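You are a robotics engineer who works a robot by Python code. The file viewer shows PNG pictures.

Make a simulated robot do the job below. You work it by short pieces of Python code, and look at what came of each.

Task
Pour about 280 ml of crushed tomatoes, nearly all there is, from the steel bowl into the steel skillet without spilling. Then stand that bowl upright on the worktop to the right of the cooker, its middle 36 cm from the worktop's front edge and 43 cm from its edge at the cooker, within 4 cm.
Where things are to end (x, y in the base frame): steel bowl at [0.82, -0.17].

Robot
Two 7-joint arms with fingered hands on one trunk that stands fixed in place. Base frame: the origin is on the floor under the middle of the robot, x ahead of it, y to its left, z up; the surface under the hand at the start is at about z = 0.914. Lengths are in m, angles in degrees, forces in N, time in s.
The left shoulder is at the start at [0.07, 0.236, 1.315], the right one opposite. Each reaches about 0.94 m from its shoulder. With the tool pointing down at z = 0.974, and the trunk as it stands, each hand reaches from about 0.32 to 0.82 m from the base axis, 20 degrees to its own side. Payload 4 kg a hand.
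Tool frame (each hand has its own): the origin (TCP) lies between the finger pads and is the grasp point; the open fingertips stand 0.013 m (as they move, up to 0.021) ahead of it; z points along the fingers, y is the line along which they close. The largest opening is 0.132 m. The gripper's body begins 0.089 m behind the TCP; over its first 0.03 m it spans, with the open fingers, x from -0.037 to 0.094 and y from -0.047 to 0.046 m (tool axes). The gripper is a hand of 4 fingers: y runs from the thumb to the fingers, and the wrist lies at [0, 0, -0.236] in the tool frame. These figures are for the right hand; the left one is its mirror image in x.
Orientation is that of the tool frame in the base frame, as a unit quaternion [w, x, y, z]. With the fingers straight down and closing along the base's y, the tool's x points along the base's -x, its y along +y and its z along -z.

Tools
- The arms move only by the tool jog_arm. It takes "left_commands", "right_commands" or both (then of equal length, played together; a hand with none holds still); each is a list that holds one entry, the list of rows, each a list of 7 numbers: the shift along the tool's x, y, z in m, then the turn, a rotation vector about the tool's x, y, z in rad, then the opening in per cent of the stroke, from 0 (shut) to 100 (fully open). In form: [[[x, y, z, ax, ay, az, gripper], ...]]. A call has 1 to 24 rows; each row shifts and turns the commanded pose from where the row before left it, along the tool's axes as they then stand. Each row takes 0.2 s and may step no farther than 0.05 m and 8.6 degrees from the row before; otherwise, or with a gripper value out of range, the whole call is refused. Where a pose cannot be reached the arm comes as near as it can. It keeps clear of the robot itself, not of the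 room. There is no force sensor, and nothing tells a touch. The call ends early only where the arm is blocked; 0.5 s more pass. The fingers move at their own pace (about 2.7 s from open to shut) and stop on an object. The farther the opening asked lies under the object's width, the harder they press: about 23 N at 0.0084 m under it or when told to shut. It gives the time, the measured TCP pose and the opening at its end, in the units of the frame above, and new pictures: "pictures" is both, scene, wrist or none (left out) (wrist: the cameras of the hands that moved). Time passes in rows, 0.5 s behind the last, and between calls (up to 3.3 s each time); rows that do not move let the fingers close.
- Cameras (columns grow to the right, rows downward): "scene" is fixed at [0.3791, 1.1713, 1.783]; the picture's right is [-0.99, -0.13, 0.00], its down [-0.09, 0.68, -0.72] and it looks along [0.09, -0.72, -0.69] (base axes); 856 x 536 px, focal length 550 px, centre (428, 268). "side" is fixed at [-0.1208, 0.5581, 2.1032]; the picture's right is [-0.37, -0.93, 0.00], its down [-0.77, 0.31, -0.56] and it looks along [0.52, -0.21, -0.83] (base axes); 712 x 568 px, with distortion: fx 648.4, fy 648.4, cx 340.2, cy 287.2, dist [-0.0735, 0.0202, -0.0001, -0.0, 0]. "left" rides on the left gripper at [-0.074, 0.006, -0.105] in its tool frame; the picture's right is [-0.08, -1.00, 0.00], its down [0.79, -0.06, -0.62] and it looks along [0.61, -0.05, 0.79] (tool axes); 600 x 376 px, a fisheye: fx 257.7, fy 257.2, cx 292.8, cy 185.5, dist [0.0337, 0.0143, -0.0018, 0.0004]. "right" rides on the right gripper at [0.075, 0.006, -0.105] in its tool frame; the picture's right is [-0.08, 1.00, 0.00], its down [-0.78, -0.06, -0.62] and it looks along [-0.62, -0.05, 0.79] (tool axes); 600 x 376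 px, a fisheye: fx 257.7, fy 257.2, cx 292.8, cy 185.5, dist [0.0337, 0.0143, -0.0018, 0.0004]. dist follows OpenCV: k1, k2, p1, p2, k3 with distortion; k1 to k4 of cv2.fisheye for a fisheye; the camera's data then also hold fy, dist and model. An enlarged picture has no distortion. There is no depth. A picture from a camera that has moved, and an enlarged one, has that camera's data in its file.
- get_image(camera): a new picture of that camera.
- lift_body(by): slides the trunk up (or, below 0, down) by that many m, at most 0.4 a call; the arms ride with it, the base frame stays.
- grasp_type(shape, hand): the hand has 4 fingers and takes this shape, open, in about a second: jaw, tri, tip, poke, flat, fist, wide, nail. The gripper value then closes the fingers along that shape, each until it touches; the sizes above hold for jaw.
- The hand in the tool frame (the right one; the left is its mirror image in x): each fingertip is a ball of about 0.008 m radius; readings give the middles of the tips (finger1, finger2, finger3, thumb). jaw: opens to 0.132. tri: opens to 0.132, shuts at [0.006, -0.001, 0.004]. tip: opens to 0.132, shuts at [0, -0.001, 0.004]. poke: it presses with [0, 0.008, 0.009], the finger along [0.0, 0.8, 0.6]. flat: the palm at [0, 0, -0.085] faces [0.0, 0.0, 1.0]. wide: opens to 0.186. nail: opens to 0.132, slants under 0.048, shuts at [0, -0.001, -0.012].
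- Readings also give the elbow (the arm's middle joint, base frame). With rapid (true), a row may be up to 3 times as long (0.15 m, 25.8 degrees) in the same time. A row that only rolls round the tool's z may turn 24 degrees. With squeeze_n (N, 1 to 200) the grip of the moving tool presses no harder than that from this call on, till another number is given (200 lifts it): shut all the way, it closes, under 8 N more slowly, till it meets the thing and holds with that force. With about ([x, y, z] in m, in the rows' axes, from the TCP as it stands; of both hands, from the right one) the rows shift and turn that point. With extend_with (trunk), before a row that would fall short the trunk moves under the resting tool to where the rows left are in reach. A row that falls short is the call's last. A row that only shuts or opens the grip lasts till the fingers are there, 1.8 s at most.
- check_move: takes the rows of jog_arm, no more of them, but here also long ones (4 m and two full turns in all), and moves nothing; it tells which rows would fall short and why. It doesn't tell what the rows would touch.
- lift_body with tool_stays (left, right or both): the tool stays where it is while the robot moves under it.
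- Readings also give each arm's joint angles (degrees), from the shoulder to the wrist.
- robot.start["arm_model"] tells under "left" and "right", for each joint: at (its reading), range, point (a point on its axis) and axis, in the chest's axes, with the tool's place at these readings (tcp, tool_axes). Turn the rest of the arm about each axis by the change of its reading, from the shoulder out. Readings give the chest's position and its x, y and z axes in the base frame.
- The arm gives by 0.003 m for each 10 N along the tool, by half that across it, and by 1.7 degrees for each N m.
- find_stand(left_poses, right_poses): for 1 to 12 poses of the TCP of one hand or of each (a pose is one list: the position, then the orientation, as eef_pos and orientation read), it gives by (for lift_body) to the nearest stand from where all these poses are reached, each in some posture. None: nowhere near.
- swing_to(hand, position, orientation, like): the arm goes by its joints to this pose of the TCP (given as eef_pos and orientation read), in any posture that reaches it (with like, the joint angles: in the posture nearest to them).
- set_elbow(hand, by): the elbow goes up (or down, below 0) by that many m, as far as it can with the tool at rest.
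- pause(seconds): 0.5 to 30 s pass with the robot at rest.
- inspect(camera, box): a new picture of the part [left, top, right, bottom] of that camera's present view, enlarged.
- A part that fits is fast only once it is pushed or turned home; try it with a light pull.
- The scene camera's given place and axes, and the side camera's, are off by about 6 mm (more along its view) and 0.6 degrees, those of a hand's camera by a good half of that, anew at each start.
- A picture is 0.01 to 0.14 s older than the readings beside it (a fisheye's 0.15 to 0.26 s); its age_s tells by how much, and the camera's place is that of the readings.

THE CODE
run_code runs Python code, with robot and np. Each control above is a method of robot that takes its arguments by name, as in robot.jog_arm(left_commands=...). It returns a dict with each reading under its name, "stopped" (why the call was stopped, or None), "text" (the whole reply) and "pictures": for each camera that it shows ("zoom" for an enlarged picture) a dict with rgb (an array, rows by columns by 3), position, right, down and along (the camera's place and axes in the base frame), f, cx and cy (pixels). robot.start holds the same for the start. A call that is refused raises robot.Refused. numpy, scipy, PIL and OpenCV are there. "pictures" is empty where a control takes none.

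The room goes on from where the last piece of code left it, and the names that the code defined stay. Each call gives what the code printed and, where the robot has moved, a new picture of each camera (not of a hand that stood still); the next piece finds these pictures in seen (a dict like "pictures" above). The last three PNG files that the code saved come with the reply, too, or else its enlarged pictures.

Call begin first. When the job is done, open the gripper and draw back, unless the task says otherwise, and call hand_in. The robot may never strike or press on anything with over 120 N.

Request:
begin()

```text
The code runs in /workdir/runs/start0.
t: 0.0
left_eef_pos: [0.4869, 0.278, 1.2878]
left_orientation: [-0.001, 0.0, 1.0, -0.001]
left_grip_width: 0.1317
left_shape: jaw
left_fingertips: [[-0.0232, 0.0741, 0.0051], [-0.0003, 0.0737, 0.0051], [0.0227, 0.0737, 0.0054], [0.0004, -0.0764, 0.004]]
left_joint angles: [-24.4, 146.3, 43.5, 100.7, -81.7, 48.8, -131.8]
left_elbow: [0.2134, 0.4094, 1.5779]
right_eef_pos: [0.5111, -0.1269, 1.2479]
right_orientation: [-0.001, 0.0, 1.0, 0.0]
right_grip_width: 0.1319
right_shape: jaw
right_fingertips: [[0.0231, 0.0736, 0.0053], [-0.0002, 0.0744, 0.0054], [-0.023, 0.0737, 0.0048], [-0.0009, -0.0753, 0.0035]]
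right_joint angles: [136.6, 22.9, -113.4, 95.9, -83.7, 41.5, 66.3]
right_elbow: [0.309, -0.3443, 1.5471]
trunk travel left (down, up): [-0.794, 0.146]
chest position: [0.0037, 0.0004, 1.3146]
chest axes: [[1.0, -0.0002, -0.0033], [0.0002, 1.0, -0.0005], [0.0033, 0.0005, 1.0]]
at 0 s; pictures: scene, right, left, side
```

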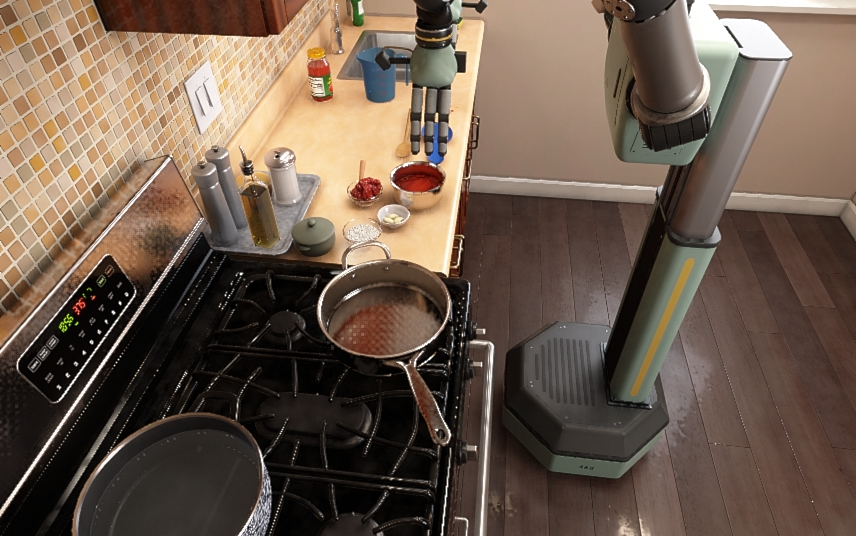

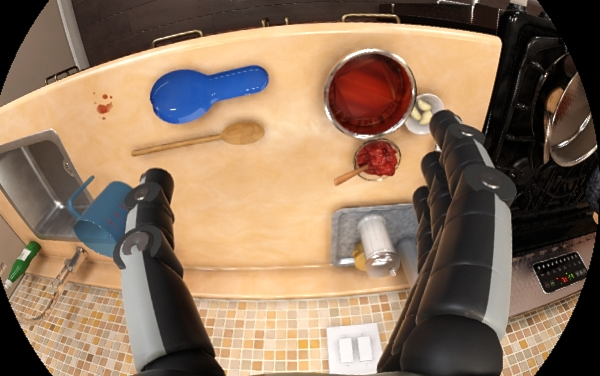

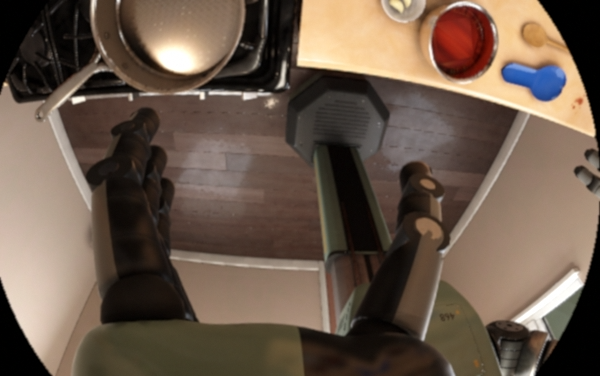

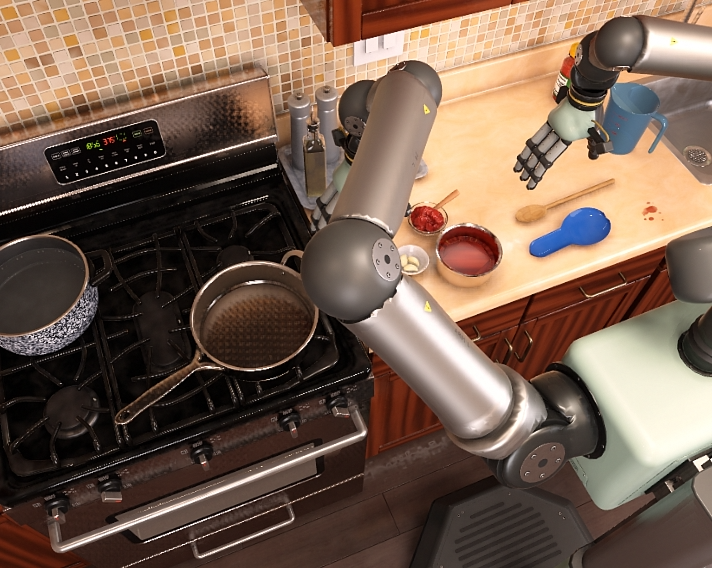

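```python
print(robot.start.keys())
for k,v in robot.start.items():
    if k not in('pictures',): print(k, v)
for k,p in robot.start['pictures'].items():
    print(k,{a:b for a,b in p.items() if a!='rgb'})
a=robot.inspect(camera='scene',box=[330,120,490,260])
b=robot.inspect(camera='side',box=[380,170,540,310])
c=robot.inspect(camera='right',box=[300,20,460,190])
```

```text
dict_keys(['stopped', 'text', 't', 'left_eef_pos', 'left_orientation', 'left_grip_width', 'left_shape', 'left_fingertips', 'left_joint angles', 'left_elbow', 'right_eef_pos', 'right_orientation', 'right_grip_width', 'right_shape', 'right_fingertips', 'right_joint angles', 'right_elbow', 'trunk travel left (down, up)', 'chest position', 'chest axes', 'pictures', 'arm_model'])
stopped None
text t: 0.0
left_eef_pos: [0.4869, 0.278, 1.2878]
left_orientation: [-0.001, 0.0, 1.0, -0.001]
left_grip_width: 0.1317
left_shape: jaw
left_fingertips: [[-0.0232, 0.0741, 0.0051], [-0.0003, 0.0737, 0.0051], [0.0227, 0.0737, 0.0054], [0.0004, -0.0764, 0.004]]
left_joint angles: [-24.4, 146.3, 43.5, 100.7, -81.7, 48.8, -131.8]
left_elbow: [0.2134, 0.4094, 1.5779]
right_eef_pos: [0.5111, -0.1269, 1.2479]
right_orientation: [-0.001, 0.0, 1.0, 0.0]
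right_grip_width: 0.1319
right_shape: jaw
right_fingertips: [[0.0231, 0.0736, 0.0053], [-0.0002, 0.0744, 0.0054], [-0.023, 0.0737, 0.0048], [-0.0009, -0.0753, 0.0035]]
right_joint angles: [136.6, 22.9, -113.4, 95.9, -83.7, 41.5, 66.3]
right_elbow: [0.309, -0.3443, 1.5471]
trunk travel left (down, up): [-0.794, 0.146]
chest position: [0.0037, 0.0004, 1.3146]
chest axes: [[1.0, -0.0002, -0.0033], [0.0002, 1.0, -0.0005], [0.0033, 0.0005, 1.0]]
t 0.0
left_eef_pos [0.4869, 0.278, 1.2878]
left_orientation [-0.001, 0.0, 1.0, -0.001]
left_grip_width 0.1317
left_shape jaw
left_fingertips [[-0.0232, 0.0741, 0.0051], [-0.0003, 0.0737, 0.0051], [0.0227, 0.0737, 0.0054], [0.0004, -0.0764, 0.004]]
left_joint angles [-24.4, 146.3, 43.5, 100.7, -81.7, 48.8, -131.8]
left_elbow [0.2134, 0.4094, 1.5779]
right_eef_pos [0.5111, -0.1269, 1.2479]
right_orientation [-0.001, 0.0, 1.0, 0.0]
right_grip_width 0.1319
right_shape jaw
right_fingertips [[0.0231, 0.0736, 0.0053], [-0.0002, 0.0744, 0.0054], [-0.023, 0.0737, 0.0048], [-0.0009, -0.0753, 0.0035]]
right_joint angles [136.6, 22.9, -113.4, 95.9, -83.7, 41.5, 66.3]
right_elbow [0.309, -0.3443, 1.5471]
trunk travel left (down, up) [-0.794, 0.146]
chest position [0.0037, 0.0004, 1.3146]
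chest axes [[1.0, -0.0002, -0.0033], [0.0002, 1.0, -0.0005], [0.0033, 0.0005, 1.0]]
arm_model {'left': {'at': [-24.38, 146.33, 43.5, 100.67, -81.74, 48.82, -131.78], 'range': [[-66.0, 170.0], [-23.0, 147.0], [-147.0, 147.0], [2.0, 144.0], [-84.0, 84.0], [-115.0, 115.0], [-172.0, 172.0]], 'point': [[0.0657, 0.1616, 0.0006], [0.0657, 0.2348, 0.0006], [0.1012, 0.2926, 0.0798], [0.2098, 0.4093, 0.266], [0.4326, 0.2366, 0.2643], [0.4769, 0.276, 0.2129], [0.4773, 0.276, 0.1579]], 'axis': [[0.0, -1.0, -0.0005], [0.9122, 0.0002, -0.4098], [-0.3411, -0.554, -0.7595], [0.4631, 0.604, -0.6486], [-0.4866, -0.4384, -0.7557], [-0.6665, 0.7455, -0.0033], [-0.0056, -0.0006, 1.0]], 'slides': [False, False, False, False, False, False, False], 'tcp': [0.4783, 0.2761, -0.0235], 'tool_axes': [[-1.0, -0.0003, -0.0056], [-0.0003, 1.0, 0.0006], [0.0056, 0.0006, -1.0]]}, 'right': {'at': [136.64, 22.93, -113.43, 95.86, -83.7, 41.54, 66.28], 'range': [[-66.0, 170.0], [-23.0, 147.0], [-147.0, 147.0], [2.0, 144.0], [-84.0, 84.0], [-115.0, 115.0], [-172.0, 172.0]], 'point': [[0.0657, -0.1629, 0.0004], [0.0657, -0.2362, 0.0004], [0.1313, -0.2768, 0.0704], [0.3013, -0.3451, 0.2333], [0.4536, -0.1079, 0.232], [0.5016, -0.1288, 0.1735], [0.5019, -0.1288, 0.1185]], 'axis': [[0.0, -1.0, -0.0005], [0.7293, 0.0003, -0.6842], [0.6301, -0.3899, 0.6715], [-0.5633, 0.3658, 0.7409], [0.6814, -0.3016, 0.6669], [0.4027, 0.9153, 0.0025], [0.0056, 0.0003, -1.0]], 'slides': [False, False, False, False, False, False, False], 'tcp': [0.5029, -0.1288, -0.0628], 'tool_axes': [[-1.0, 0.0005, -0.0056], [0.0005, 1.0, 0.0003], [0.0056, 0.0003, -1.0]]}}
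scene {'position': array([0.3791, 1.1713, 1.783 ]), 'right': array([-0.9914, -0.1307,  0.    ]), 'down': array([-0.0903,  0.6848, -0.7231]), 'along': array([ 0.0945, -0.7169, -0.6908]), 'f': 549.6, 'cx': 428.0, 'cy': 268.0, 'age_s': 0.034}
right {'position': array([ 0.437 , -0.1225,  1.3527]), 'right': array([ 7.790e-02,  9.969e-01, -6.000e-04]), 'down': array([ 0.7851, -0.061 ,  0.6165]), 'along': array([ 0.6145, -0.0485, -0.7873]), 'f': 257.7, 'cx': 292.8, 'cy': 185.5, 'fy': 257.2, 'dist': array([ 0.0337,  0.0143, -0.0018,  0.0004]), 'model': 'fisheye', 'age_s': 0.206}
left {'position': array([0.5618, 0.284 , 1.3894]), 'right': array([ 7.78e-02, -9.97e-01,  8.00e-04]), 'down': array([-0.7844, -0.0607,  0.6172]), 'along': array([-0.6154, -0.0486, -0.7867]), 'f': 257.7, 'cx': 292.8, 'cy': 185.5, 'fy': 257.2, 'dist': array([ 0.0337,  0.0143, -0.0018,  0.0004]), 'model': 'fisheye', 'age_s': 0.205}
side {'position': array([-0.1208,  0.5581,  2.1032]), 'right': array([-0.3736, -0.9276,  0.    ]), 'down': array([-0.7702,  0.3102, -0.5572]), 'along': array([ 0.5169, -0.2082, -0.8304]), 'f': 648.4, 'cx': 340.2, 'cy': 287.2, 'fy': 648.4, 'dist': array([-0.0735,  0.0202, -0.0001, -0.    ,  0.    ]), 'model': 'radial', 'age_s': 0.048}
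at 0 s; pictures: 002_zoom.png, 003_zoom.png, 004_zoom.png
```

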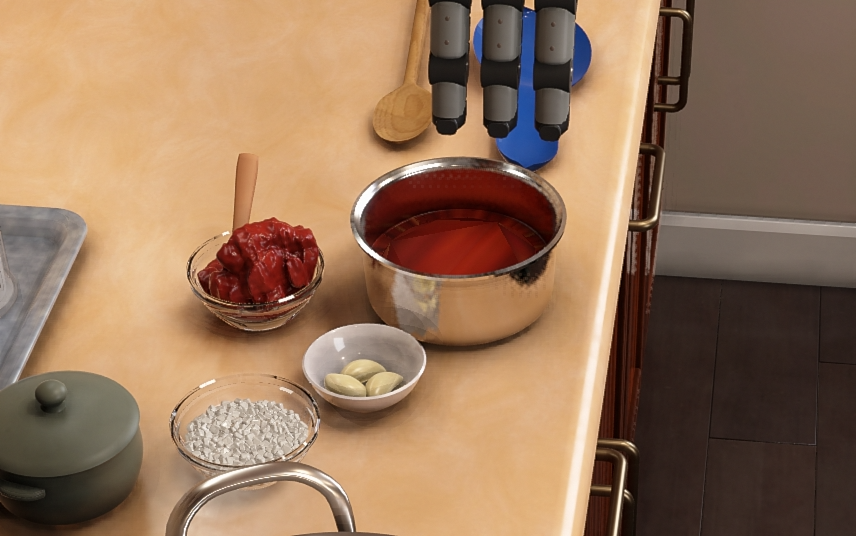

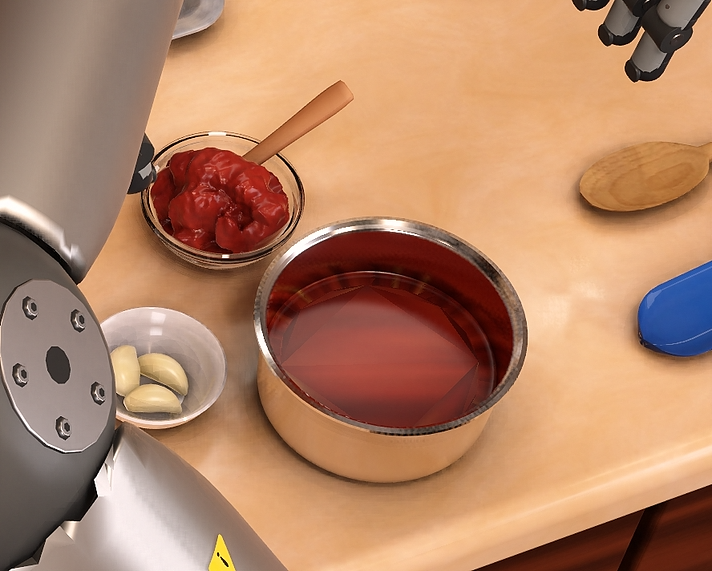

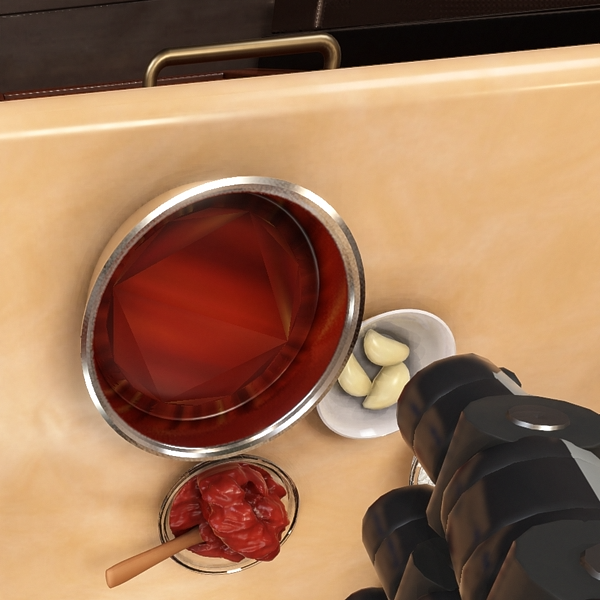

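```python
import cv2
from PIL import Image, ImageDraw
from scipy.spatial.transform import Rotation as Rot
from scipy.optimize import least_squares
def camR(c): return np.stack([c['right'],c['down'],c['along']],1)
def proj(c,P):
    P=np.atleast_2d(np.array(P,float)); X=(P-c['position'])@camR(c)
    fx=c['f']; fy=c.get('fy',fx); m=c.get('model')
    if m=='fisheye':
        r=np.hypot(X[:,0],X[:,1]); th=np.arctan2(r,X[:,2]); k=c['dist']
        td=th*(1+k[0]*th**2+k[1]*th**4+k[2]*th**6+k[3]*th**8)
        x=X[:,0]/np.maximum(r,1e-9)*td; y=X[:,1]/np.maximum(r,1e-9)*td
    else:
        x=X[:,0]/X[:,2]; y=X[:,1]/X[:,2]
        if m=='radial':
            k=c['dist']; r2=x*x+y*y; s=1+k[0]*r2+k[1]*r2**2+k[4]*r2**3
            x,y=x*s+2*k[2]*x*y+k[3]*(r2+2*x*x), y*s+k[2]*(r2+2*y*y)+2*k[3]*x*y
    return np.stack([c['cx']+fx*x,c['cy']+fy*y],1)
def ray(c,uv):
    uv=np.atleast_2d(np.array(uv,float)); fx=c['f']; fy=c.get('fy',fx); m=c.get('model')
    x=(uv[:,0]-c['cx'])/fx; y=(uv[:,1]-c['cy'])/fy
    if m=='fisheye':
        td=np.hypot(x,y); th=td.copy(); k=c['dist']
        for _ in range(30): th=td/(1+k[0]*th**2+k[1]*th**4+k[2]*th**6+k[3]*th**8)
        s=np.sin(th)/np.maximum(td,1e-9); d=np.stack([x*s,y*s,np.cos(th)],1)
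    else:
        if m=='radial':
            k=c['dist']; x0,y0=x.copy(),y.copy()
            for _ in range(20):
                r2=x*x+y*y; s=1+k[0]*r2+k[1]*r2**2; x=x0/s; y=y0/s
        d=np.stack([x,y,np.ones_like(x)],1)
    d=d@camR(c).T
    return d/np.linalg.norm(d,axis=1,keepdims=True)
def onz(c,uv,z):
    d=ray(c,uv); t=(z-c['position'][2])/d[:,2]
    return c['position']+d*t[:,None]
def tri(obs):
    A=np.zeros((3,3)); b=np.zeros(3)
    for c,uv in obs:
        d=ray(c,uv)[0]; M=np.eye(3)-np.outer(d,d); A+=M; b+=M@c['position']
    P=np.linalg.solve(A,b)
    return P,[float(np.linalg.norm(np.cross(P-c['position'],ray(c,uv)[0]))) for c,uv in obs]
np.set_printoptions(precision=4,suppress=True,linewidth=150)
A=a['pictures']['zoom'];B=b['pictures']['zoom'];C=c['pictures']['zoom']
for p in (A,B,C): print({k:v for k,v in p.items() if k!='rgb'},p['rgb'].shape)
ptsA=[(351,218),(365,188),(400,167),(460,157),(520,167),(555,190),(566,218),(552,249),(515,271),(460,280),(400,272),(365,248)]
ptsB=[(254,315),(268,268),(310,233),(380,217),(450,233),(505,275),(527,335),(510,387),(470,419),(400,435),(330,418),(275,372)]
ptsC=[(81,350),(95,290),(135,225),(190,186),(245,176),(310,192),(352,238),(364,290),(350,355),(305,418),(250,451),(190,460),(130,443),(95,405)]
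def fitc(P):
    A_=np.c_[2*P[:,:2],np.ones(len(P))]; s=np.linalg.lstsq(A_,(P[:,:2]**2).sum(1),rcond=None)[0]
    r=np.sqrt(s[2]+s[0]**2+s[1]**2); e=np.hypot(*(P[:,:2]-s[:2]).T)-r
    return s[:2],round(r,4),round(e.std(),4)
for z in (0.97,0.98,0.99,1.0):
    print(z,[fitc(onz(p,q,z)) for p,q in((A,ptsA),(B,ptsB),(C,ptsC))])
```

```text
{'position': array([0.3791, 1.1713, 1.783 ]), 'right': array([-0.9914, -0.1307,  0.    ]), 'down': array([-0.0903,  0.6848, -0.7231]), 'along': array([ 0.0945, -0.7169, -0.6908]), 'f': 2104.2, 'cx': 496.9, 'cy': 566.6, 'age_s': 0.034} (536, 856, 3)
{'position': array([-0.1208,  0.5581,  2.1032]), 'right': array([-0.3736, -0.9276,  0.    ]), 'down': array([-0.7702,  0.3102, -0.5572]), 'along': array([ 0.5169, -0.2082, -0.8304]), 'f': 2621.3, 'cx': -132.2, 'cy': 478.0, 'age_s': 0.048} (571, 712, 3)
{'position': array([ 0.437 , -0.1225,  1.3527]), 'right': array([ 0.0779,  0.9969, -0.0006]), 'down': array([ 0.7851, -0.061 ,  0.6165]), 'along': array([ 0.6145, -0.0485, -0.7873]), 'f': 683.6, 'cx': -5.3, 'cy': 586.2, 'age_s': 0.206} (600, 600, 3)
0.97 [(array([ 0.5609, -0.0096]), np.float64(0.0731), np.float64(0.0005)), (array([ 0.5729, -0.0268]), np.float64(0.0736), np.float64(0.0005)), (array([ 0.5705, -0.0086]), np.float64(0.0764), np.float64(0.0007))]
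0.98 [(array([0.5586, 0.0049]), np.float64(0.0722), np.float64(0.0005)), (array([ 0.5668, -0.0216]), np.float64(0.073), np.float64(0.0005)), (array([ 0.567 , -0.0116]), np.float64(0.0744), np.float64(0.0007))]
0.99 [(array([0.5564, 0.0194]), np.float64(0.0713), np.float64(0.0005)), (array([ 0.5607, -0.0164]), np.float64(0.0723), np.float64(0.0005)), (array([ 0.5635, -0.0145]), np.float64(0.0724), np.float64(0.0007))]
1.0 [(array([0.5542, 0.034 ]), np.float64(0.0704), np.float64(0.0005)), (array([ 0.5545, -0.0113]), np.float64(0.0717), np.float64(0.0005)), (array([ 0.56  , -0.0175]), np.float64(0.0704), np.float64(0.0007))]
at 0 s; pictures: none, as the robot has not moved
```

```python
a2=robot.inspect(camera='scene',box=[280,220,500,460])['pictures']['zoom']
b2=robot.inspect(camera='side',box=[100,230,350,440])['pictures']['zoom']
c2=robot.inspect(camera='left',box=[30,0,290,130])['pictures']['zoom']
```

```text
at 0 s; pictures: 005_zoom.png, 006_zoom.png, 007_zoom.png
```

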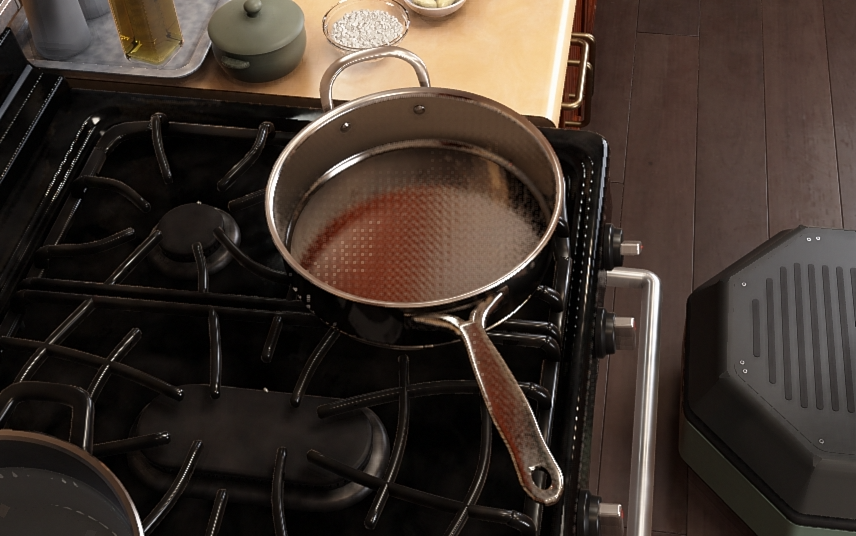

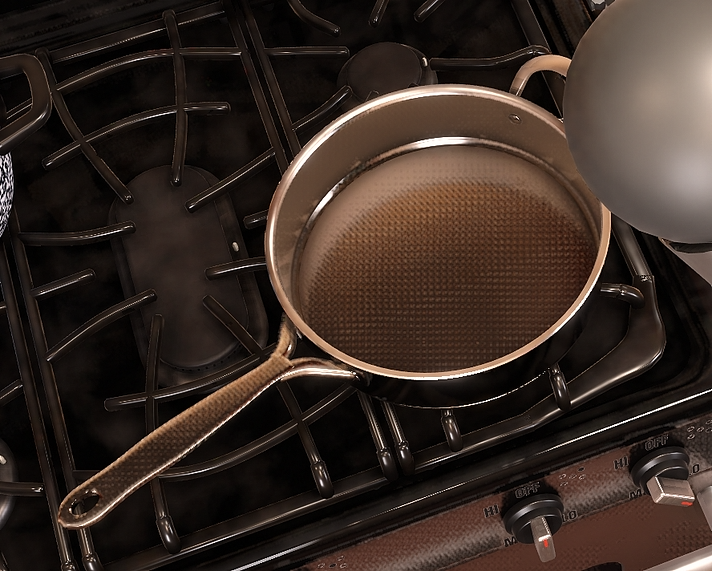

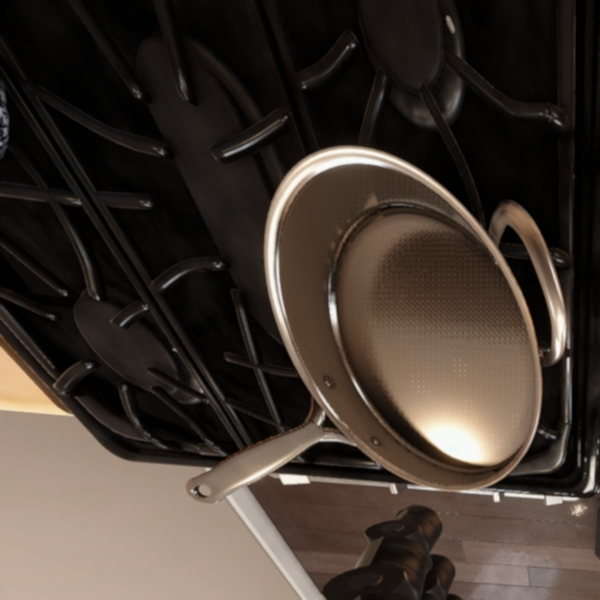

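```python
pa=[(265,205),(280,155),(330,110),(410,88),(490,99),(545,137),(565,190),(548,245),(500,286),(410,308),(340,297),(288,260)]
pb=[(265,245),(280,180),(340,115),(440,84),(520,96),(610,230),(592,295),(530,352),(430,379),(340,361),(285,312)]
pc=[(264,250),(280,185),(340,146),(400,160),(470,210),(520,290),(542,390),(528,450),(460,490),(400,475),(330,415),(285,335)]
for z in (0.99,1.0,1.01,1.02,1.03,1.04):
    print(z,[fitc(onz(p,q,z)) for p,q in((a2,pa),(b2,pb),(c2,pc))])
print('handle hole',tri([(a2,(541,478)),(b2,(88,503)),(c2,(203,490))]))
print('loop',tri([(a2,(372,50)),(c2,(553,280))]))
S=robot.start['pictures']
print('garlic',tri([(A,(364,358)),(B,(152,366)),(C,(385,372))]))
print('paste rim',tri([(A,(256,268)),(B,(222,197)),(C,(230,515))]))
print('paste top',tri([(A,(268,225)),(B,(218,175)),(C,(243,520))]))
print('paste spoon tip',tri([(A,(247,155)),(B,(346,89)),(C,(110,577))]))
print('wood spoon head',tri([(A,(404,115)),(B,(642,177)),(S['right'],(243,132))]))
print('edge',onz(S['right'],[(500,38),(400,22),(300,24),(200,38),(100,65)],0.914))
for nm,uv in dict(rest=(182,95),rest2=(262,78),spoonend=(133,153),tray=(335,210),tray2=(333,262),jug=(108,215),back=(250,268),back2=(200,268)).items(): print(nm,onz(S['right'],uv,0.914))
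```

```text
0.99 [(array([0.5582, 0.4611]), np.float64(0.1304), np.float64(0.0005)), (array([0.5793, 0.4628]), np.float64(0.1302), np.float64(0.0008)), (array([0.5616, 0.4839]), np.float64(0.1323), np.float64(0.0011))]
1.0 [(array([0.5559, 0.47  ]), np.float64(0.1287), np.float64(0.0005)), (array([0.573 , 0.4636]), np.float64(0.129), np.float64(0.0007)), (array([0.5616, 0.4789]), np.float64(0.129), np.float64(0.001))]
1.01 [(array([0.5537, 0.479 ]), np.float64(0.1271), np.float64(0.0005)), (array([0.5667, 0.4645]), np.float64(0.1278), np.float64(0.0007)), (array([0.5616, 0.4739]), np.float64(0.1257), np.float64(0.001))]
1.02 [(array([0.5514, 0.4879]), np.float64(0.1254), np.float64(0.0005)), (array([0.5604, 0.4653]), np.float64(0.1267), np.float64(0.0007)), (array([0.5616, 0.4689]), np.float64(0.1224), np.float64(0.001))]
1.03 [(array([0.5492, 0.4969]), np.float64(0.1238), np.float64(0.0005)), (array([0.5542, 0.4662]), np.float64(0.1255), np.float64(0.0007)), (array([0.5616, 0.4639]), np.float64(0.1191), np.float64(0.0009))]
1.04 [(array([0.5469, 0.5058]), np.float64(0.1221), np.float64(0.0005)), (array([0.5479, 0.467 ]), np.float64(0.1243), np.float64(0.0007)), (array([0.5616, 0.4589]), np.float64(0.1157), np.float64(0.0009))]
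handle hole (array([0.4225, 0.7479, 1.0426]), [0.00859920140002418, 0.00763608330475995, 0.002656651338365134])
loop (array([0.6246, 0.3312, 1.0309]), [0.0022192713994081265, 0.0022192713994080974])
garlic (array([0.6098, 0.1015, 0.939 ]), [0.007483334767493132, 0.008010381700041777, 0.0032840518149749305])
paste rim (array([0.7004, 0.0171, 0.9445]), [0.009667334986901073, 0.009483668643170925, 0.005485465621778759])
paste top (array([0.6898, 0.0198, 0.9762]), [0.0055069892672125614, 0.006206533003502576, 0.0007688361482874807])
paste spoon tip (array([ 0.7231, -0.0696,  0.9771]), [0.009217518133075456, 0.00881893035710084, 0.005417760006114304])
wood spoon head (array([ 0.6423, -0.2373,  0.9115]), [0.008213237926424423, 0.008677099468309258, 0.0035929981262785306])
edge [[ 0.4598  0.2636  0.914 ]
 [ 0.4545  0.0513  0.914 ]
 [ 0.4577 -0.113   0.914 ]
 [ 0.459  -0.2779  0.914 ]
 [ 0.4592 -0.4935  0.914 ]]
rest [[ 0.5538 -0.3351  0.914 ]]
rest2 [[ 0.5432 -0.1836  0.914 ]]
spoonend [[ 0.661  -0.4944  0.914 ]]
tray [[ 0.8606 -0.0558  0.914 ]]
tray2 [[ 1.0747 -0.0537  0.914 ]]
jug [[ 0.8459 -0.6878  0.914 ]]
back [[ 1.0883 -0.3045  0.914 ]]
back2 [[ 1.0899 -0.4702  0.914 ]]
at 0 s; pictures: none, as the robot has not moved
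```

```python
AM=robot.start['arm_model']
def rotm(ax,a):
    ax=np.array(ax,float); ax/=np.linalg.norm(ax); K=np.array([[0,-ax[2],ax[1]],[ax[2],0,-ax[0]],[-ax[1],ax[0],0]])
    return np.eye(3)+np.sin(a)*K+(1-np.cos(a))*K@K
CH0=np.array(robot.start['chest position']); CA=np.array(robot.start['chest axes']).T
def fk(h,q,dz=0,full=False):
    m=AM[h]; R=np.eye(3); t=np.zeros(3); pts=[];axs=[]
    for i in range(7):
        p=np.array(m['point'][i]); ax=np.array(m['axis'][i])
        pts.append(R@p+t); axs.append(R@ax)
        Ri=rotm(ax,np.radians(q[i]-m['at'][i])); ti=p-Ri@p
        t=R@ti+t; R=R@Ri
    P=CA@(R@np.array(m['tcp'])+t)+CH0+[0,0,dz]; Rt=CA@R@np.array(m['tool_axes']).T
    if full: return P,Rt,np.array(pts)@CA.T+CH0+[0,0,dz],np.array(axs)@CA.T
    return P,Rt
for h in('left','right'):
    P,R,pts,axs=fk(h,robot.start[h+'_joint angles'],full=True); print(P,robot.start[h+'_eef_pos'],pts[3],robot.start[h+'_elbow'],np.linalg.norm(pts[3]-pts[1]),np.linalg.norm(pts[5]-pts[3]))
def ik(h,P,R,q0,dz=0,it=60,center=0.02):
    rg=np.array(AM[h]['range']); q=np.array(q0,float); mid=rg.mean(1); half=(rg[:,1]-rg[:,0])/2
    for k in range(it):
        p,r,pts,axs=fk(h,q,dz,True)
        e=np.r_[P-p,0.3*Rot.from_matrix(R@r.T).as_rotvec()]
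        J=np.r_[np.cross(axs,p-pts).T,0.3*axs.T]
        Ji=J.T@np.linalg.inv(J@J.T+1e-4*np.eye(6))
        dq=Ji@e
        if k<it-8:
            u=(q-mid)/half; g=-center*4*u**5
            dq+=(np.eye(7)-np.linalg.pinv(J)@J)@g
        n=np.abs(dq).max()
        if n>0.3: dq*=0.3/n
        q=np.clip(q+np.degrees(dq),rg[:,0],rg[:,1])
    p,r=fk(h,q,dz); err=np.linalg.norm(np.r_[P-p,0.3*Rot.from_matrix(R@r.T).as_rotvec()])
    return q,err,np.minimum(q-rg[:,0],rg[:,1]-q).min()
def graspR(h,psi,p):
    s,c_=np.sin(np.radians(p)),np.cos(np.radians(p)); hd=np.array([np.cos(np.radians(psi)),np.sin(np.radians(psi)),0]); up=np.array([0,0,1.])
    z=c_*hd-s*up; x=s*hd+c_*up
    if h=='left': x=-x
    return np.stack([x,np.cross(z,x),z],1)
rng=np.random.default_rng(0)
def ikmulti(h,P,R,dz=0,n=8):
    rg=np.array(AM[h]['range']); out=[]
    for i in range(n):
        q,e,m=ik(h,np.array(P),R,rg[:,0]+(rg[:,1]-rg[:,0])*(0.15+0.7*rng.random(7)),dz)
        if e<1e-3: out.append((m,q))
    out.sort(key=lambda t:-t[0]); return out
import time; t0=time.time()
for h in('left','right'):
  for psi in (30,45):
    for p in (30,45,60):
      for dz in (0,):
        o=ikmulti(h,[0.565,-0.013,0.958],graspR(h,psi,p),dz)
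        print(h,psi,p,dz,[(round(m),q.round()) for m,q in o[:1]], fk(h,o[0][1],dz,True)[2][3] if o else None)
print(time.time()-t0)
```

```text
[0.482  0.2764 1.2891] [0.4869, 0.278, 1.2878] [0.2145 0.4099 1.5796] [0.2134, 0.4094, 1.5779] 0.3487884408272496 0.30325236062793054
[ 0.5062 -0.1283  1.2498] [0.5111, -0.1269, 1.2479] [ 0.3059 -0.3445  1.547 ] [0.309, -0.3443, 1.5471] 0.3487263510482451 0.3008029904276905
left 30 30 0 [] None
left 30 45 0 [(3, array([  38.,    2.,  -59.,   94.,  -33., -112., -156.]))] [0.2958 0.2215 1.0498]
left 30 60 0 [(9, array([ 103.,  -10., -121.,   86.,  -75.,  -10.,  -54.]))] [0.4026 0.1494 1.3728]
left 45 30 0 [] None
left 45 45 0 [] None
left 45 60 0 [(5, array([ 102.,  -16., -123.,   76.,  -79.,   -1.,  -44.]))] [0.3929 0.1152 1.3663]
right 30 30 0 [(26, array([ -4.,   4., -18., 118., -19., -52., 101.]))] [ 0.0766 -0.2511  0.9665]
right 30 45 0 [(29, array([ 13.,   7., -19., 114., -55., -70., 142.]))] [ 0.1737 -0.2693  0.9838]
right 30 60 0 [(18, array([ 18.,  -2., -35., 108.,  50., -97.,  48.]))] [ 0.2017 -0.2038  0.9938]
right 45 30 0 [(30, array([ 11.,  26., -26., 114., -39., -36., 132.]))] [ 0.1594 -0.3748  1.0079]
right 45 45 0 [(13, array([ 22.,  17., -23., 110., -71., -51., 153.]))] [ 0.224  -0.3276  1.0161]
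right 45 60 0 [(20, array([  96.,   29., -114.,  107.,  -42.,  -16., -152.]))] [ 0.3871 -0.3779  1.3362]
7.523416042327881
at 0 s; pictures: none, as the robot has not moved
```

```python
def q2R(q): return Rot.from_quat([q[1],q[2],q[3],q[0]]).as_matrix()
def R2q(R):
    x,y,z,w=Rot.from_matrix(R).as_quat(); return [float(w),float(x),float(y),float(z)]
ST=dict(robot.start)
def upd(r):
    for k,v in r.items():
        if k not in('pictures',): ST[k]=v
    return r
def pose(h): return np.array(ST[h+'_eef_pos']),q2R(ST[h+'_orientation'])
def rows_for(P0,R0,poses,g):
    rows=[];P,R=P0,R0
    for i,(P1,R1) in enumerate(poses):
        gi=g[i] if hasattr(g,'__len__') else g
        rows.append([float(v) for v in np.r_[R.T@(P1-P),Rot.from_matrix(R.T@R1).as_rotvec(),gi]]); P,R=P1,R1
    return rows
def interp(P0,R0,P1,R1,step=0.03,astep=6,smooth=False,n=None):
    rv=Rot.from_matrix(R0.T@R1).as_rotvec()
    if n is None: n=int(max(1,np.ceil(np.linalg.norm(P1-P0)/step*(1.57 if smooth else 1)),np.ceil(np.degrees(np.linalg.norm(rv))/astep*(1.57 if smooth else 1))))
    s=np.arange(1,n+1)/n
    if smooth: s=(1-np.cos(np.pi*s))/2
    return [(P0+(P1-P0)*u,R0@Rot.from_rotvec(rv*u).as_matrix()) for u in s]
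G={'left':100,'right':100}
def show(h):
    print(h,'t',ST['t'],'pos',ST[h+'_eef_pos'],'ori',ST[h+'_orientation'],'w',ST[h+'_grip_width'],'q',ST[h+'_joint angles'],'elbow',ST[h+'_elbow'],'chest',ST['chest position'],'stopped',ST['stopped'])
def play(h,poses,g=None,start=None,**kw):
    if g is None: g=G[h]
    G[h]=g[-1] if hasattr(g,'__len__') else g
    P0,R0=start if start is not None else pose(h)
    rows=rows_for(P0,R0,poses,g)
    for i in range(0,len(rows),24):
        r=upd(robot.jog_arm(**{h+'_commands':[rows[i:i+24]]},**kw))
        if r['stopped']: print('STOPPED',r['stopped'],r['text']); break
    return r
def move(h,P=None,R=None,g=None,step=0.03,astep=6,smooth=False,n=None,**kw):
    P0,R0=pose(h); P=P0 if P is None else np.array(P,float); R=R0 if R is None else R
    r=play(h,interp(P0,R0,P,R,step,astep,smooth,n),g,**kw); show(h); return r
r=upd(robot.grasp_type(shape='wide',hand='left')); print(r['text'])
P0,R0=pose('left')
r=move('left',R=R0@rotm([0,0,1],np.radians(80)),astep=8); print(r['text'])
z1=robot.inspect(camera='scene',box=[340,10,530,190])['pictures']['zoom']
```

```text
t: 0.9
left_eef_pos: [0.4869, 0.278, 1.2882]
left_orientation: [-0.001, 0.0, 1.0, -0.002]
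left_grip_width: 0.1843
left_shape: wide
left_fingertips: [[-0.0231, 0.1012, -0.0123], [0.0004, 0.1008, -0.011], [0.023, 0.1007, -0.0119], [-0.0001, -0.1013, -0.0148]]
left_joint angles: [-24.4, 146.4, 43.5, 100.5, -81.8, 49.0, -131.9]
left_elbow: [0.2149, 0.4096, 1.582]
right_eef_pos: [0.5114, -0.127, 1.2476]
right_orientation: [-0.001, 0.0, 1.0, -0.001]
right_grip_width: 0.1319
right_shape: jaw
right_fingertips: [[0.0231, 0.0736, 0.0053], [-0.0002, 0.0744, 0.0054], [-0.023, 0.0737, 0.0048], [-0.0009, -0.0753, 0.0035]]
right_joint angles: [136.6, 22.9, -113.5, 95.8, -83.7, 41.6, 66.2]
right_elbow: [0.3073, -0.3431, 1.544]
trunk travel left (down, up): [-0.794, 0.146]
chest position: [0.0038, 0.0003, 1.3146]
chest axes: [[1.0, 0.0, -0.0034], [0.0, 1.0, -0.0004], [0.0034, 0.0004, 1.0]]
left t 3.5 pos [0.4839, 0.2763, 1.2873] ori [0.004, 0.358, 0.934, 0.0] w 0.185 q [-23.5, 145.9, 43.3, 102.1, -80.7, 48.6, -172.4] elbow [0.211, 0.4138, 1.5803] chest [0.0036, 0.0003, 1.3144] stopped None
t: 3.5
left_eef_pos: [0.4839, 0.2763, 1.2873]
left_orientation: [0.004, 0.358, 0.934, 0.0]
left_grip_width: 0.185
left_shape: wide
left_fingertips: [[-0.0234, 0.102, -0.013], [0.0004, 0.1008, -0.011], [0.023, 0.1007, -0.0119], [-0.0002, -0.1013, -0.0155]]
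left_joint angles: [-23.5, 145.9, 43.3, 102.1, -80.7, 48.6, -172.4]
left_elbow: [0.211, 0.4138, 1.5803]
left hand out of reach, approached as far as the arm can: row 7 (row 7: joint 2, 7 at its end (1 is at the shoulder); short by 0.001 m and 7.0 degrees)
right_eef_pos: [0.5111, -0.1269, 1.2477]
right_orientation: [-0.001, 0.0, 1.0, -0.001]
right_grip_width: 0.1319
right_shape: jaw
right_fingertips: [[0.0231, 0.0736, 0.0053], [-0.0002, 0.0744, 0.0054], [-0.023, 0.0737, 0.0048], [-0.0009, -0.0753, 0.0035]]
right_joint angles: [136.6, 22.9, -113.5, 95.8, -83.8, 41.6, 66.2]
right_elbow: [0.3073, -0.3431, 1.544]
left joints allow a turn about the tool's z of: [0.0, -340.0]
trunk travel left (down, up): [-0.794, 0.146]
chest position: [0.0036, 0.0003, 1.3144]
chest axes: [[1.0, 0.0, -0.0032], [0.0, 1.0, -0.0005], [0.0032, 0.0005, 1.0]]
at 3 s; pictures: scene, left, side, 010_zoom.png
```

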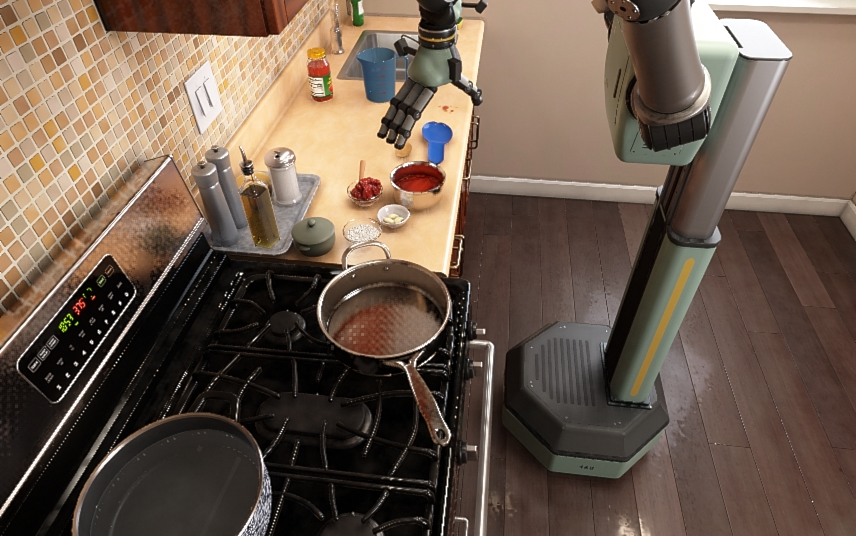

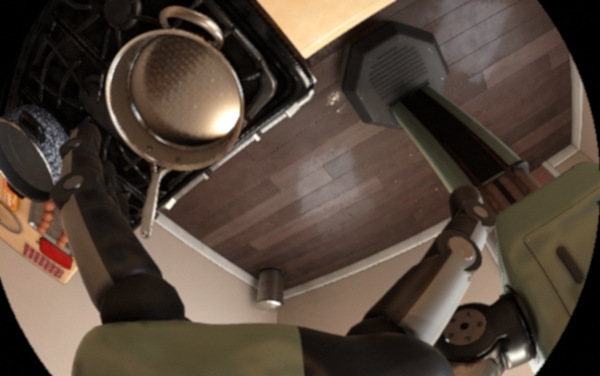

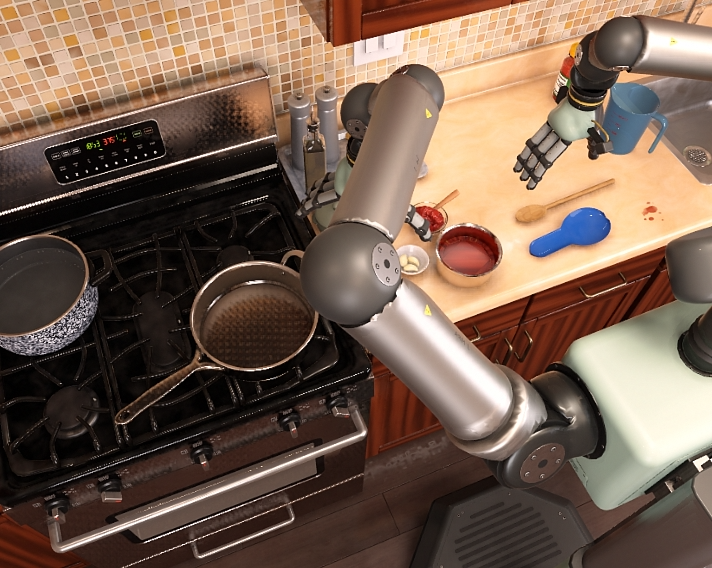

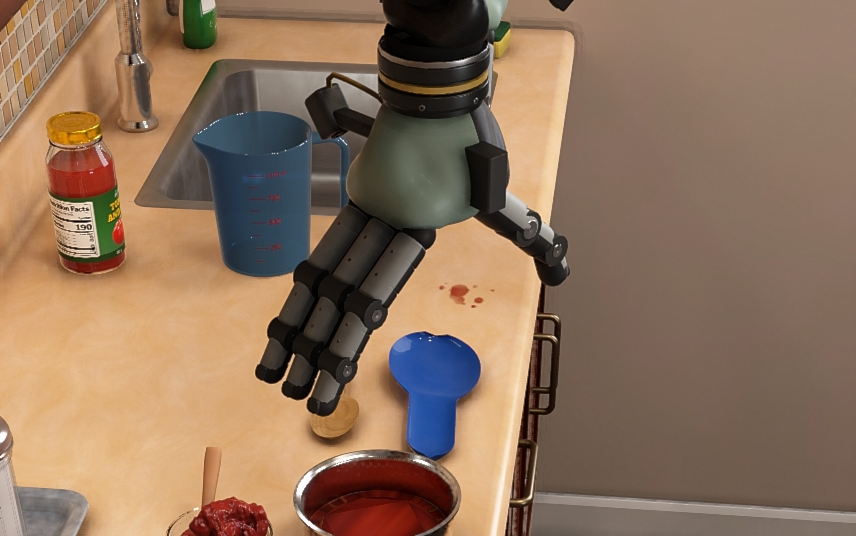

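```python
def ontoolplane(c,uv,h,xv):
    P,R=pose(h); o=R.T@(c['position']-P); d=ray(c,uv)@R
    t=(xv-o[0])/d[:,0]; return o+d*t[:,None]
print(ontoolplane(z1,[(375,313),(346,371),(321,405),(420,238),(530,228),(558,249),(553,272)],'left',0.03))
P0,R0=pose('left')
r=move('left',R=R0@rotm([0,0,1],np.radians(-125)),astep=20,g=75)
r=upd(robot.pause(seconds=1)); print(r['left_fingertips'],r['left_grip_width'])
z2=robot.inspect(camera='scene',box=[340,10,530,190])['pictures']['zoom']
```

```text
[[ 0.03    0.0669 -0.0493]
 [ 0.03    0.0884 -0.021 ]
 [ 0.03    0.1069 -0.0063]
 [ 0.03    0.0343 -0.0834]
 [ 0.03   -0.0511 -0.063 ]
 [ 0.03   -0.0761 -0.042 ]
 [ 0.03   -0.0733 -0.0281]]
left t 5.3 pos [0.4842, 0.2767, 1.2884] ori [0.0, -0.664, 0.748, -0.003] w 0.1375 q [-22.6, 146.5, 41.8, 102.1, -79.5, 49.5, -47.2] elbow [0.2068, 0.4088, 1.5838] chest [0.0037, 0.0005, 1.3141] stopped None
[[-0.0224, 0.0784, 0.0037], [0.0005, 0.0782, 0.0036], [0.0225, 0.0783, 0.0032], [-0.0002, -0.0792, 0.0019]] 0.1375
at 6 s; pictures: scene, left, side, 014_zoom.png
```

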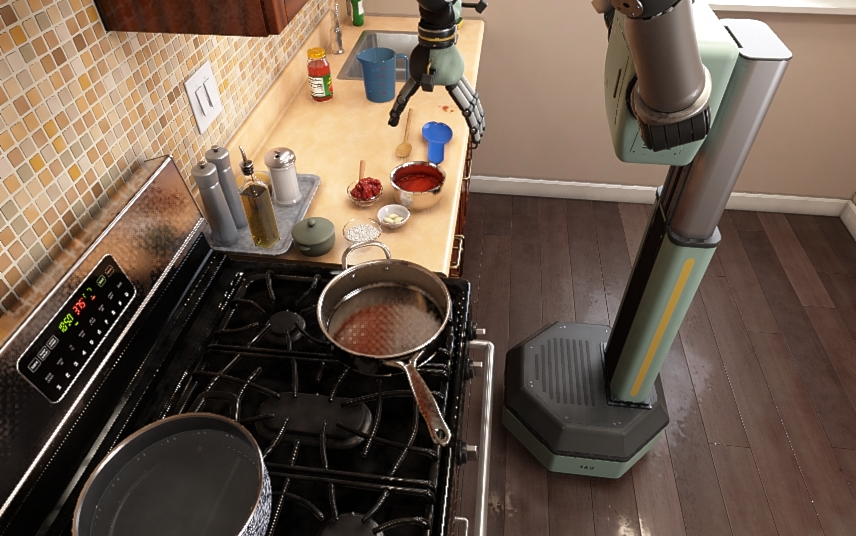

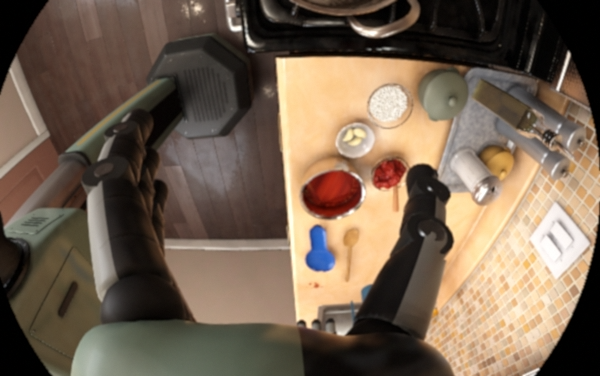

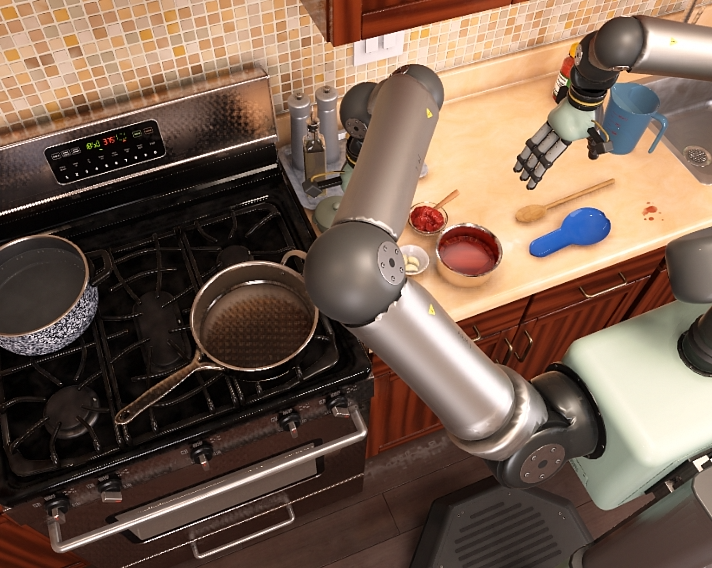

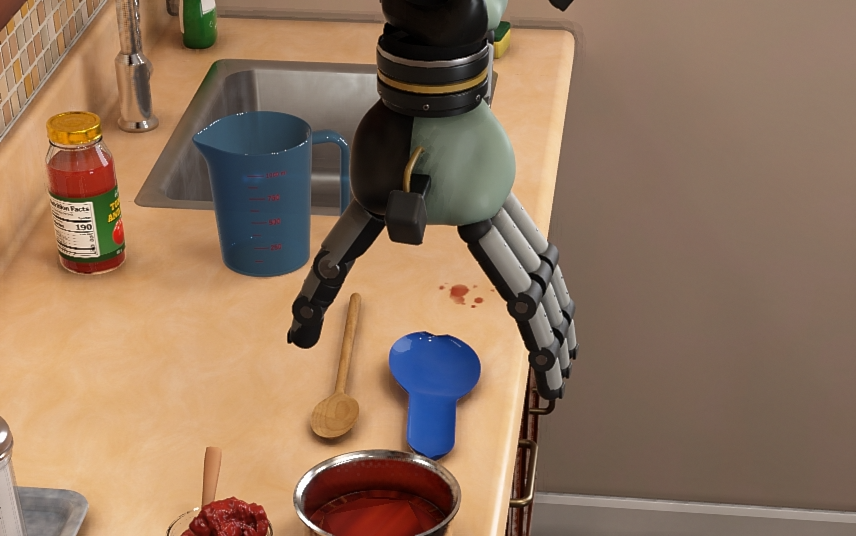

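```python
print(ontoolplane(z2,[(520,309),(541,360),(549,390),(470,232)],'left',-0.033))
print(ontoolplane(z2,[(328,267),(309,312),(303,338),(368,215)],'left',-0.011))
P,R=pose('left'); print(proj(z2,P+np.array(ST['left_fingertips'])@R.T))
D=robot.inspect(camera='left',box=[285,105,425,235])['pictures']['zoom']
```

```text
[[-0.033   0.0617 -0.0412]
 [-0.033   0.0757 -0.0109]
 [-0.033   0.0817  0.008 ]
 [-0.033   0.0311 -0.0835]]
[[-0.011  -0.0589 -0.0399]
 [-0.011  -0.0718 -0.0089]
 [-0.011  -0.0764  0.0092]
 [-0.011  -0.0339 -0.0752]]
[[547.4276 373.8512]
 [554.5326 354.512 ]
 [561.6512 336.1281]
 [303.3773 318.2831]]
at 6 s; pictures: 016_zoom.png
```

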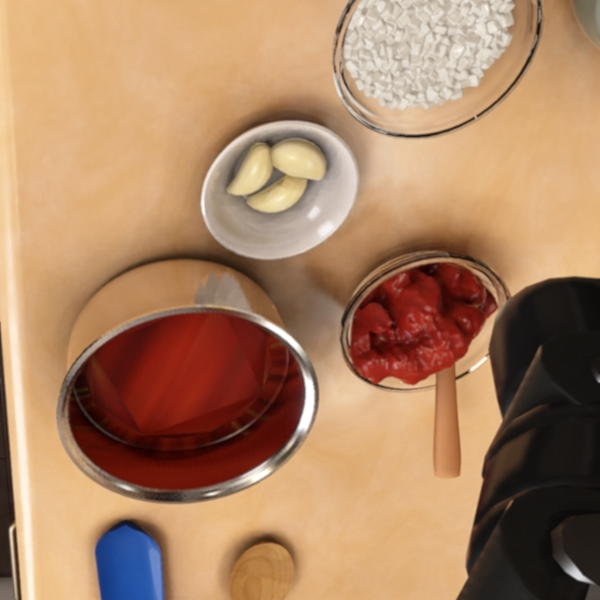

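```python
ptsD=[(57,412),(68,372),(105,334),(150,313),(205,305),(260,316),(303,350),(319,395),(306,440),(270,476),(220,497),(165,503),(110,489),(72,457)]
for z in (0.975,0.98,0.985,0.99,0.995):
    print(z,[fitc(onz(p,q,z)) for p,q in((C,ptsC),(D,ptsD))])
print('spoon tip',tri([(D,(447,476)),(C,(110,577))]))
ga_D=[(201,200),(225,145),(290,120),(340,140),(358,185),(330,235),(265,259),(220,243)]
pa_D=[(341,330),(365,280),(430,251),(490,268),(440,380),(395,390),(355,370)]
for z in(0.94,0.95,0.96): print(z,fitc(onz(D,ga_D,z)),fitc(onz(D,pa_D,z)))
for j4 in (2,10,20,30,45):
    q=[0,0,0,j4,0,0,0]; P,R,pts,axs=fk('right',q,0,True); print(j4,np.linalg.norm(P-0.236*R[:,2]-pts[1]),P-pts[1])
print(pts,axs)
```

```text
0.975 [(array([ 0.5687, -0.0101]), np.float64(0.0754), np.float64(0.0007)), (array([ 0.5605, -0.0096]), np.float64(0.072), np.float64(0.0004))]
0.98 [(array([ 0.567 , -0.0116]), np.float64(0.0744), np.float64(0.0007)), (array([ 0.5597, -0.0053]), np.float64(0.0712), np.float64(0.0004))]
0.985 [(array([ 0.5652, -0.0131]), np.float64(0.0734), np.float64(0.0007)), (array([ 0.5588, -0.0009]), np.float64(0.0703), np.float64(0.0004))]
0.99 [(array([ 0.5635, -0.0145]), np.float64(0.0724), np.float64(0.0007)), (array([0.5579, 0.0034]), np.float64(0.0694), np.float64(0.0004))]
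0.995 [(array([ 0.5617, -0.016 ]), np.float64(0.0714), np.float64(0.0007)), (array([0.557 , 0.0078]), np.float64(0.0686), np.float64(0.0004))]
spoon tip (array([ 0.7187, -0.0658,  0.9804]), [0.005630691934478336, 0.005630691934478314])
0.94 (array([0.6053, 0.1053]), np.float64(0.0395), np.float64(0.0004)) (array([0.695 , 0.0194]), np.float64(0.0466), np.float64(0.0013))
0.95 (array([0.6027, 0.1108]), np.float64(0.0387), np.float64(0.0004)) (array([0.6904, 0.0267]), np.float64(0.0456), np.float64(0.0013))
0.96 (array([0.6001, 0.1163]), np.float64(0.0378), np.float64(0.0004)) (array([0.6858, 0.0341]), np.float64(0.0446), np.float64(0.0013))
2 0.7072461622731318 [ 0.0208 -0.     -0.943 ]
10 0.7090486960983032 [ 0.1038 -0.     -0.9387]
20 0.7064459641828568 [ 0.2054 -0.0001 -0.9171]
30 0.6984682094930873 [ 0.3017 -0.0001 -0.8783]
45 0.6765674246597337 [ 0.4299 -0.0001 -0.7902]
[[ 0.0694 -0.1625  1.3149]
 [ 0.0694 -0.2358  1.3148]
 [ 0.0694 -0.2358  1.2107]
 [ 0.1008 -0.2357  0.9675]
 [ 0.2767 -0.2358  0.7473]
 [ 0.3322 -0.2359  0.6917]
 [ 0.3711 -0.2359  0.6529]] [[-0.0002 -1.      0.    ]
 [-1.      0.0002  0.    ]
 [-0.      0.     -1.    ]
 [-0.0003 -1.      0.    ]
 [-0.7071  0.0003 -0.7071]
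 [-0.0004 -1.      0.    ]
 [ 0.7071 -0.0003 -0.7071]]
at 6 s; pictures: none, as the robot has not moved
```

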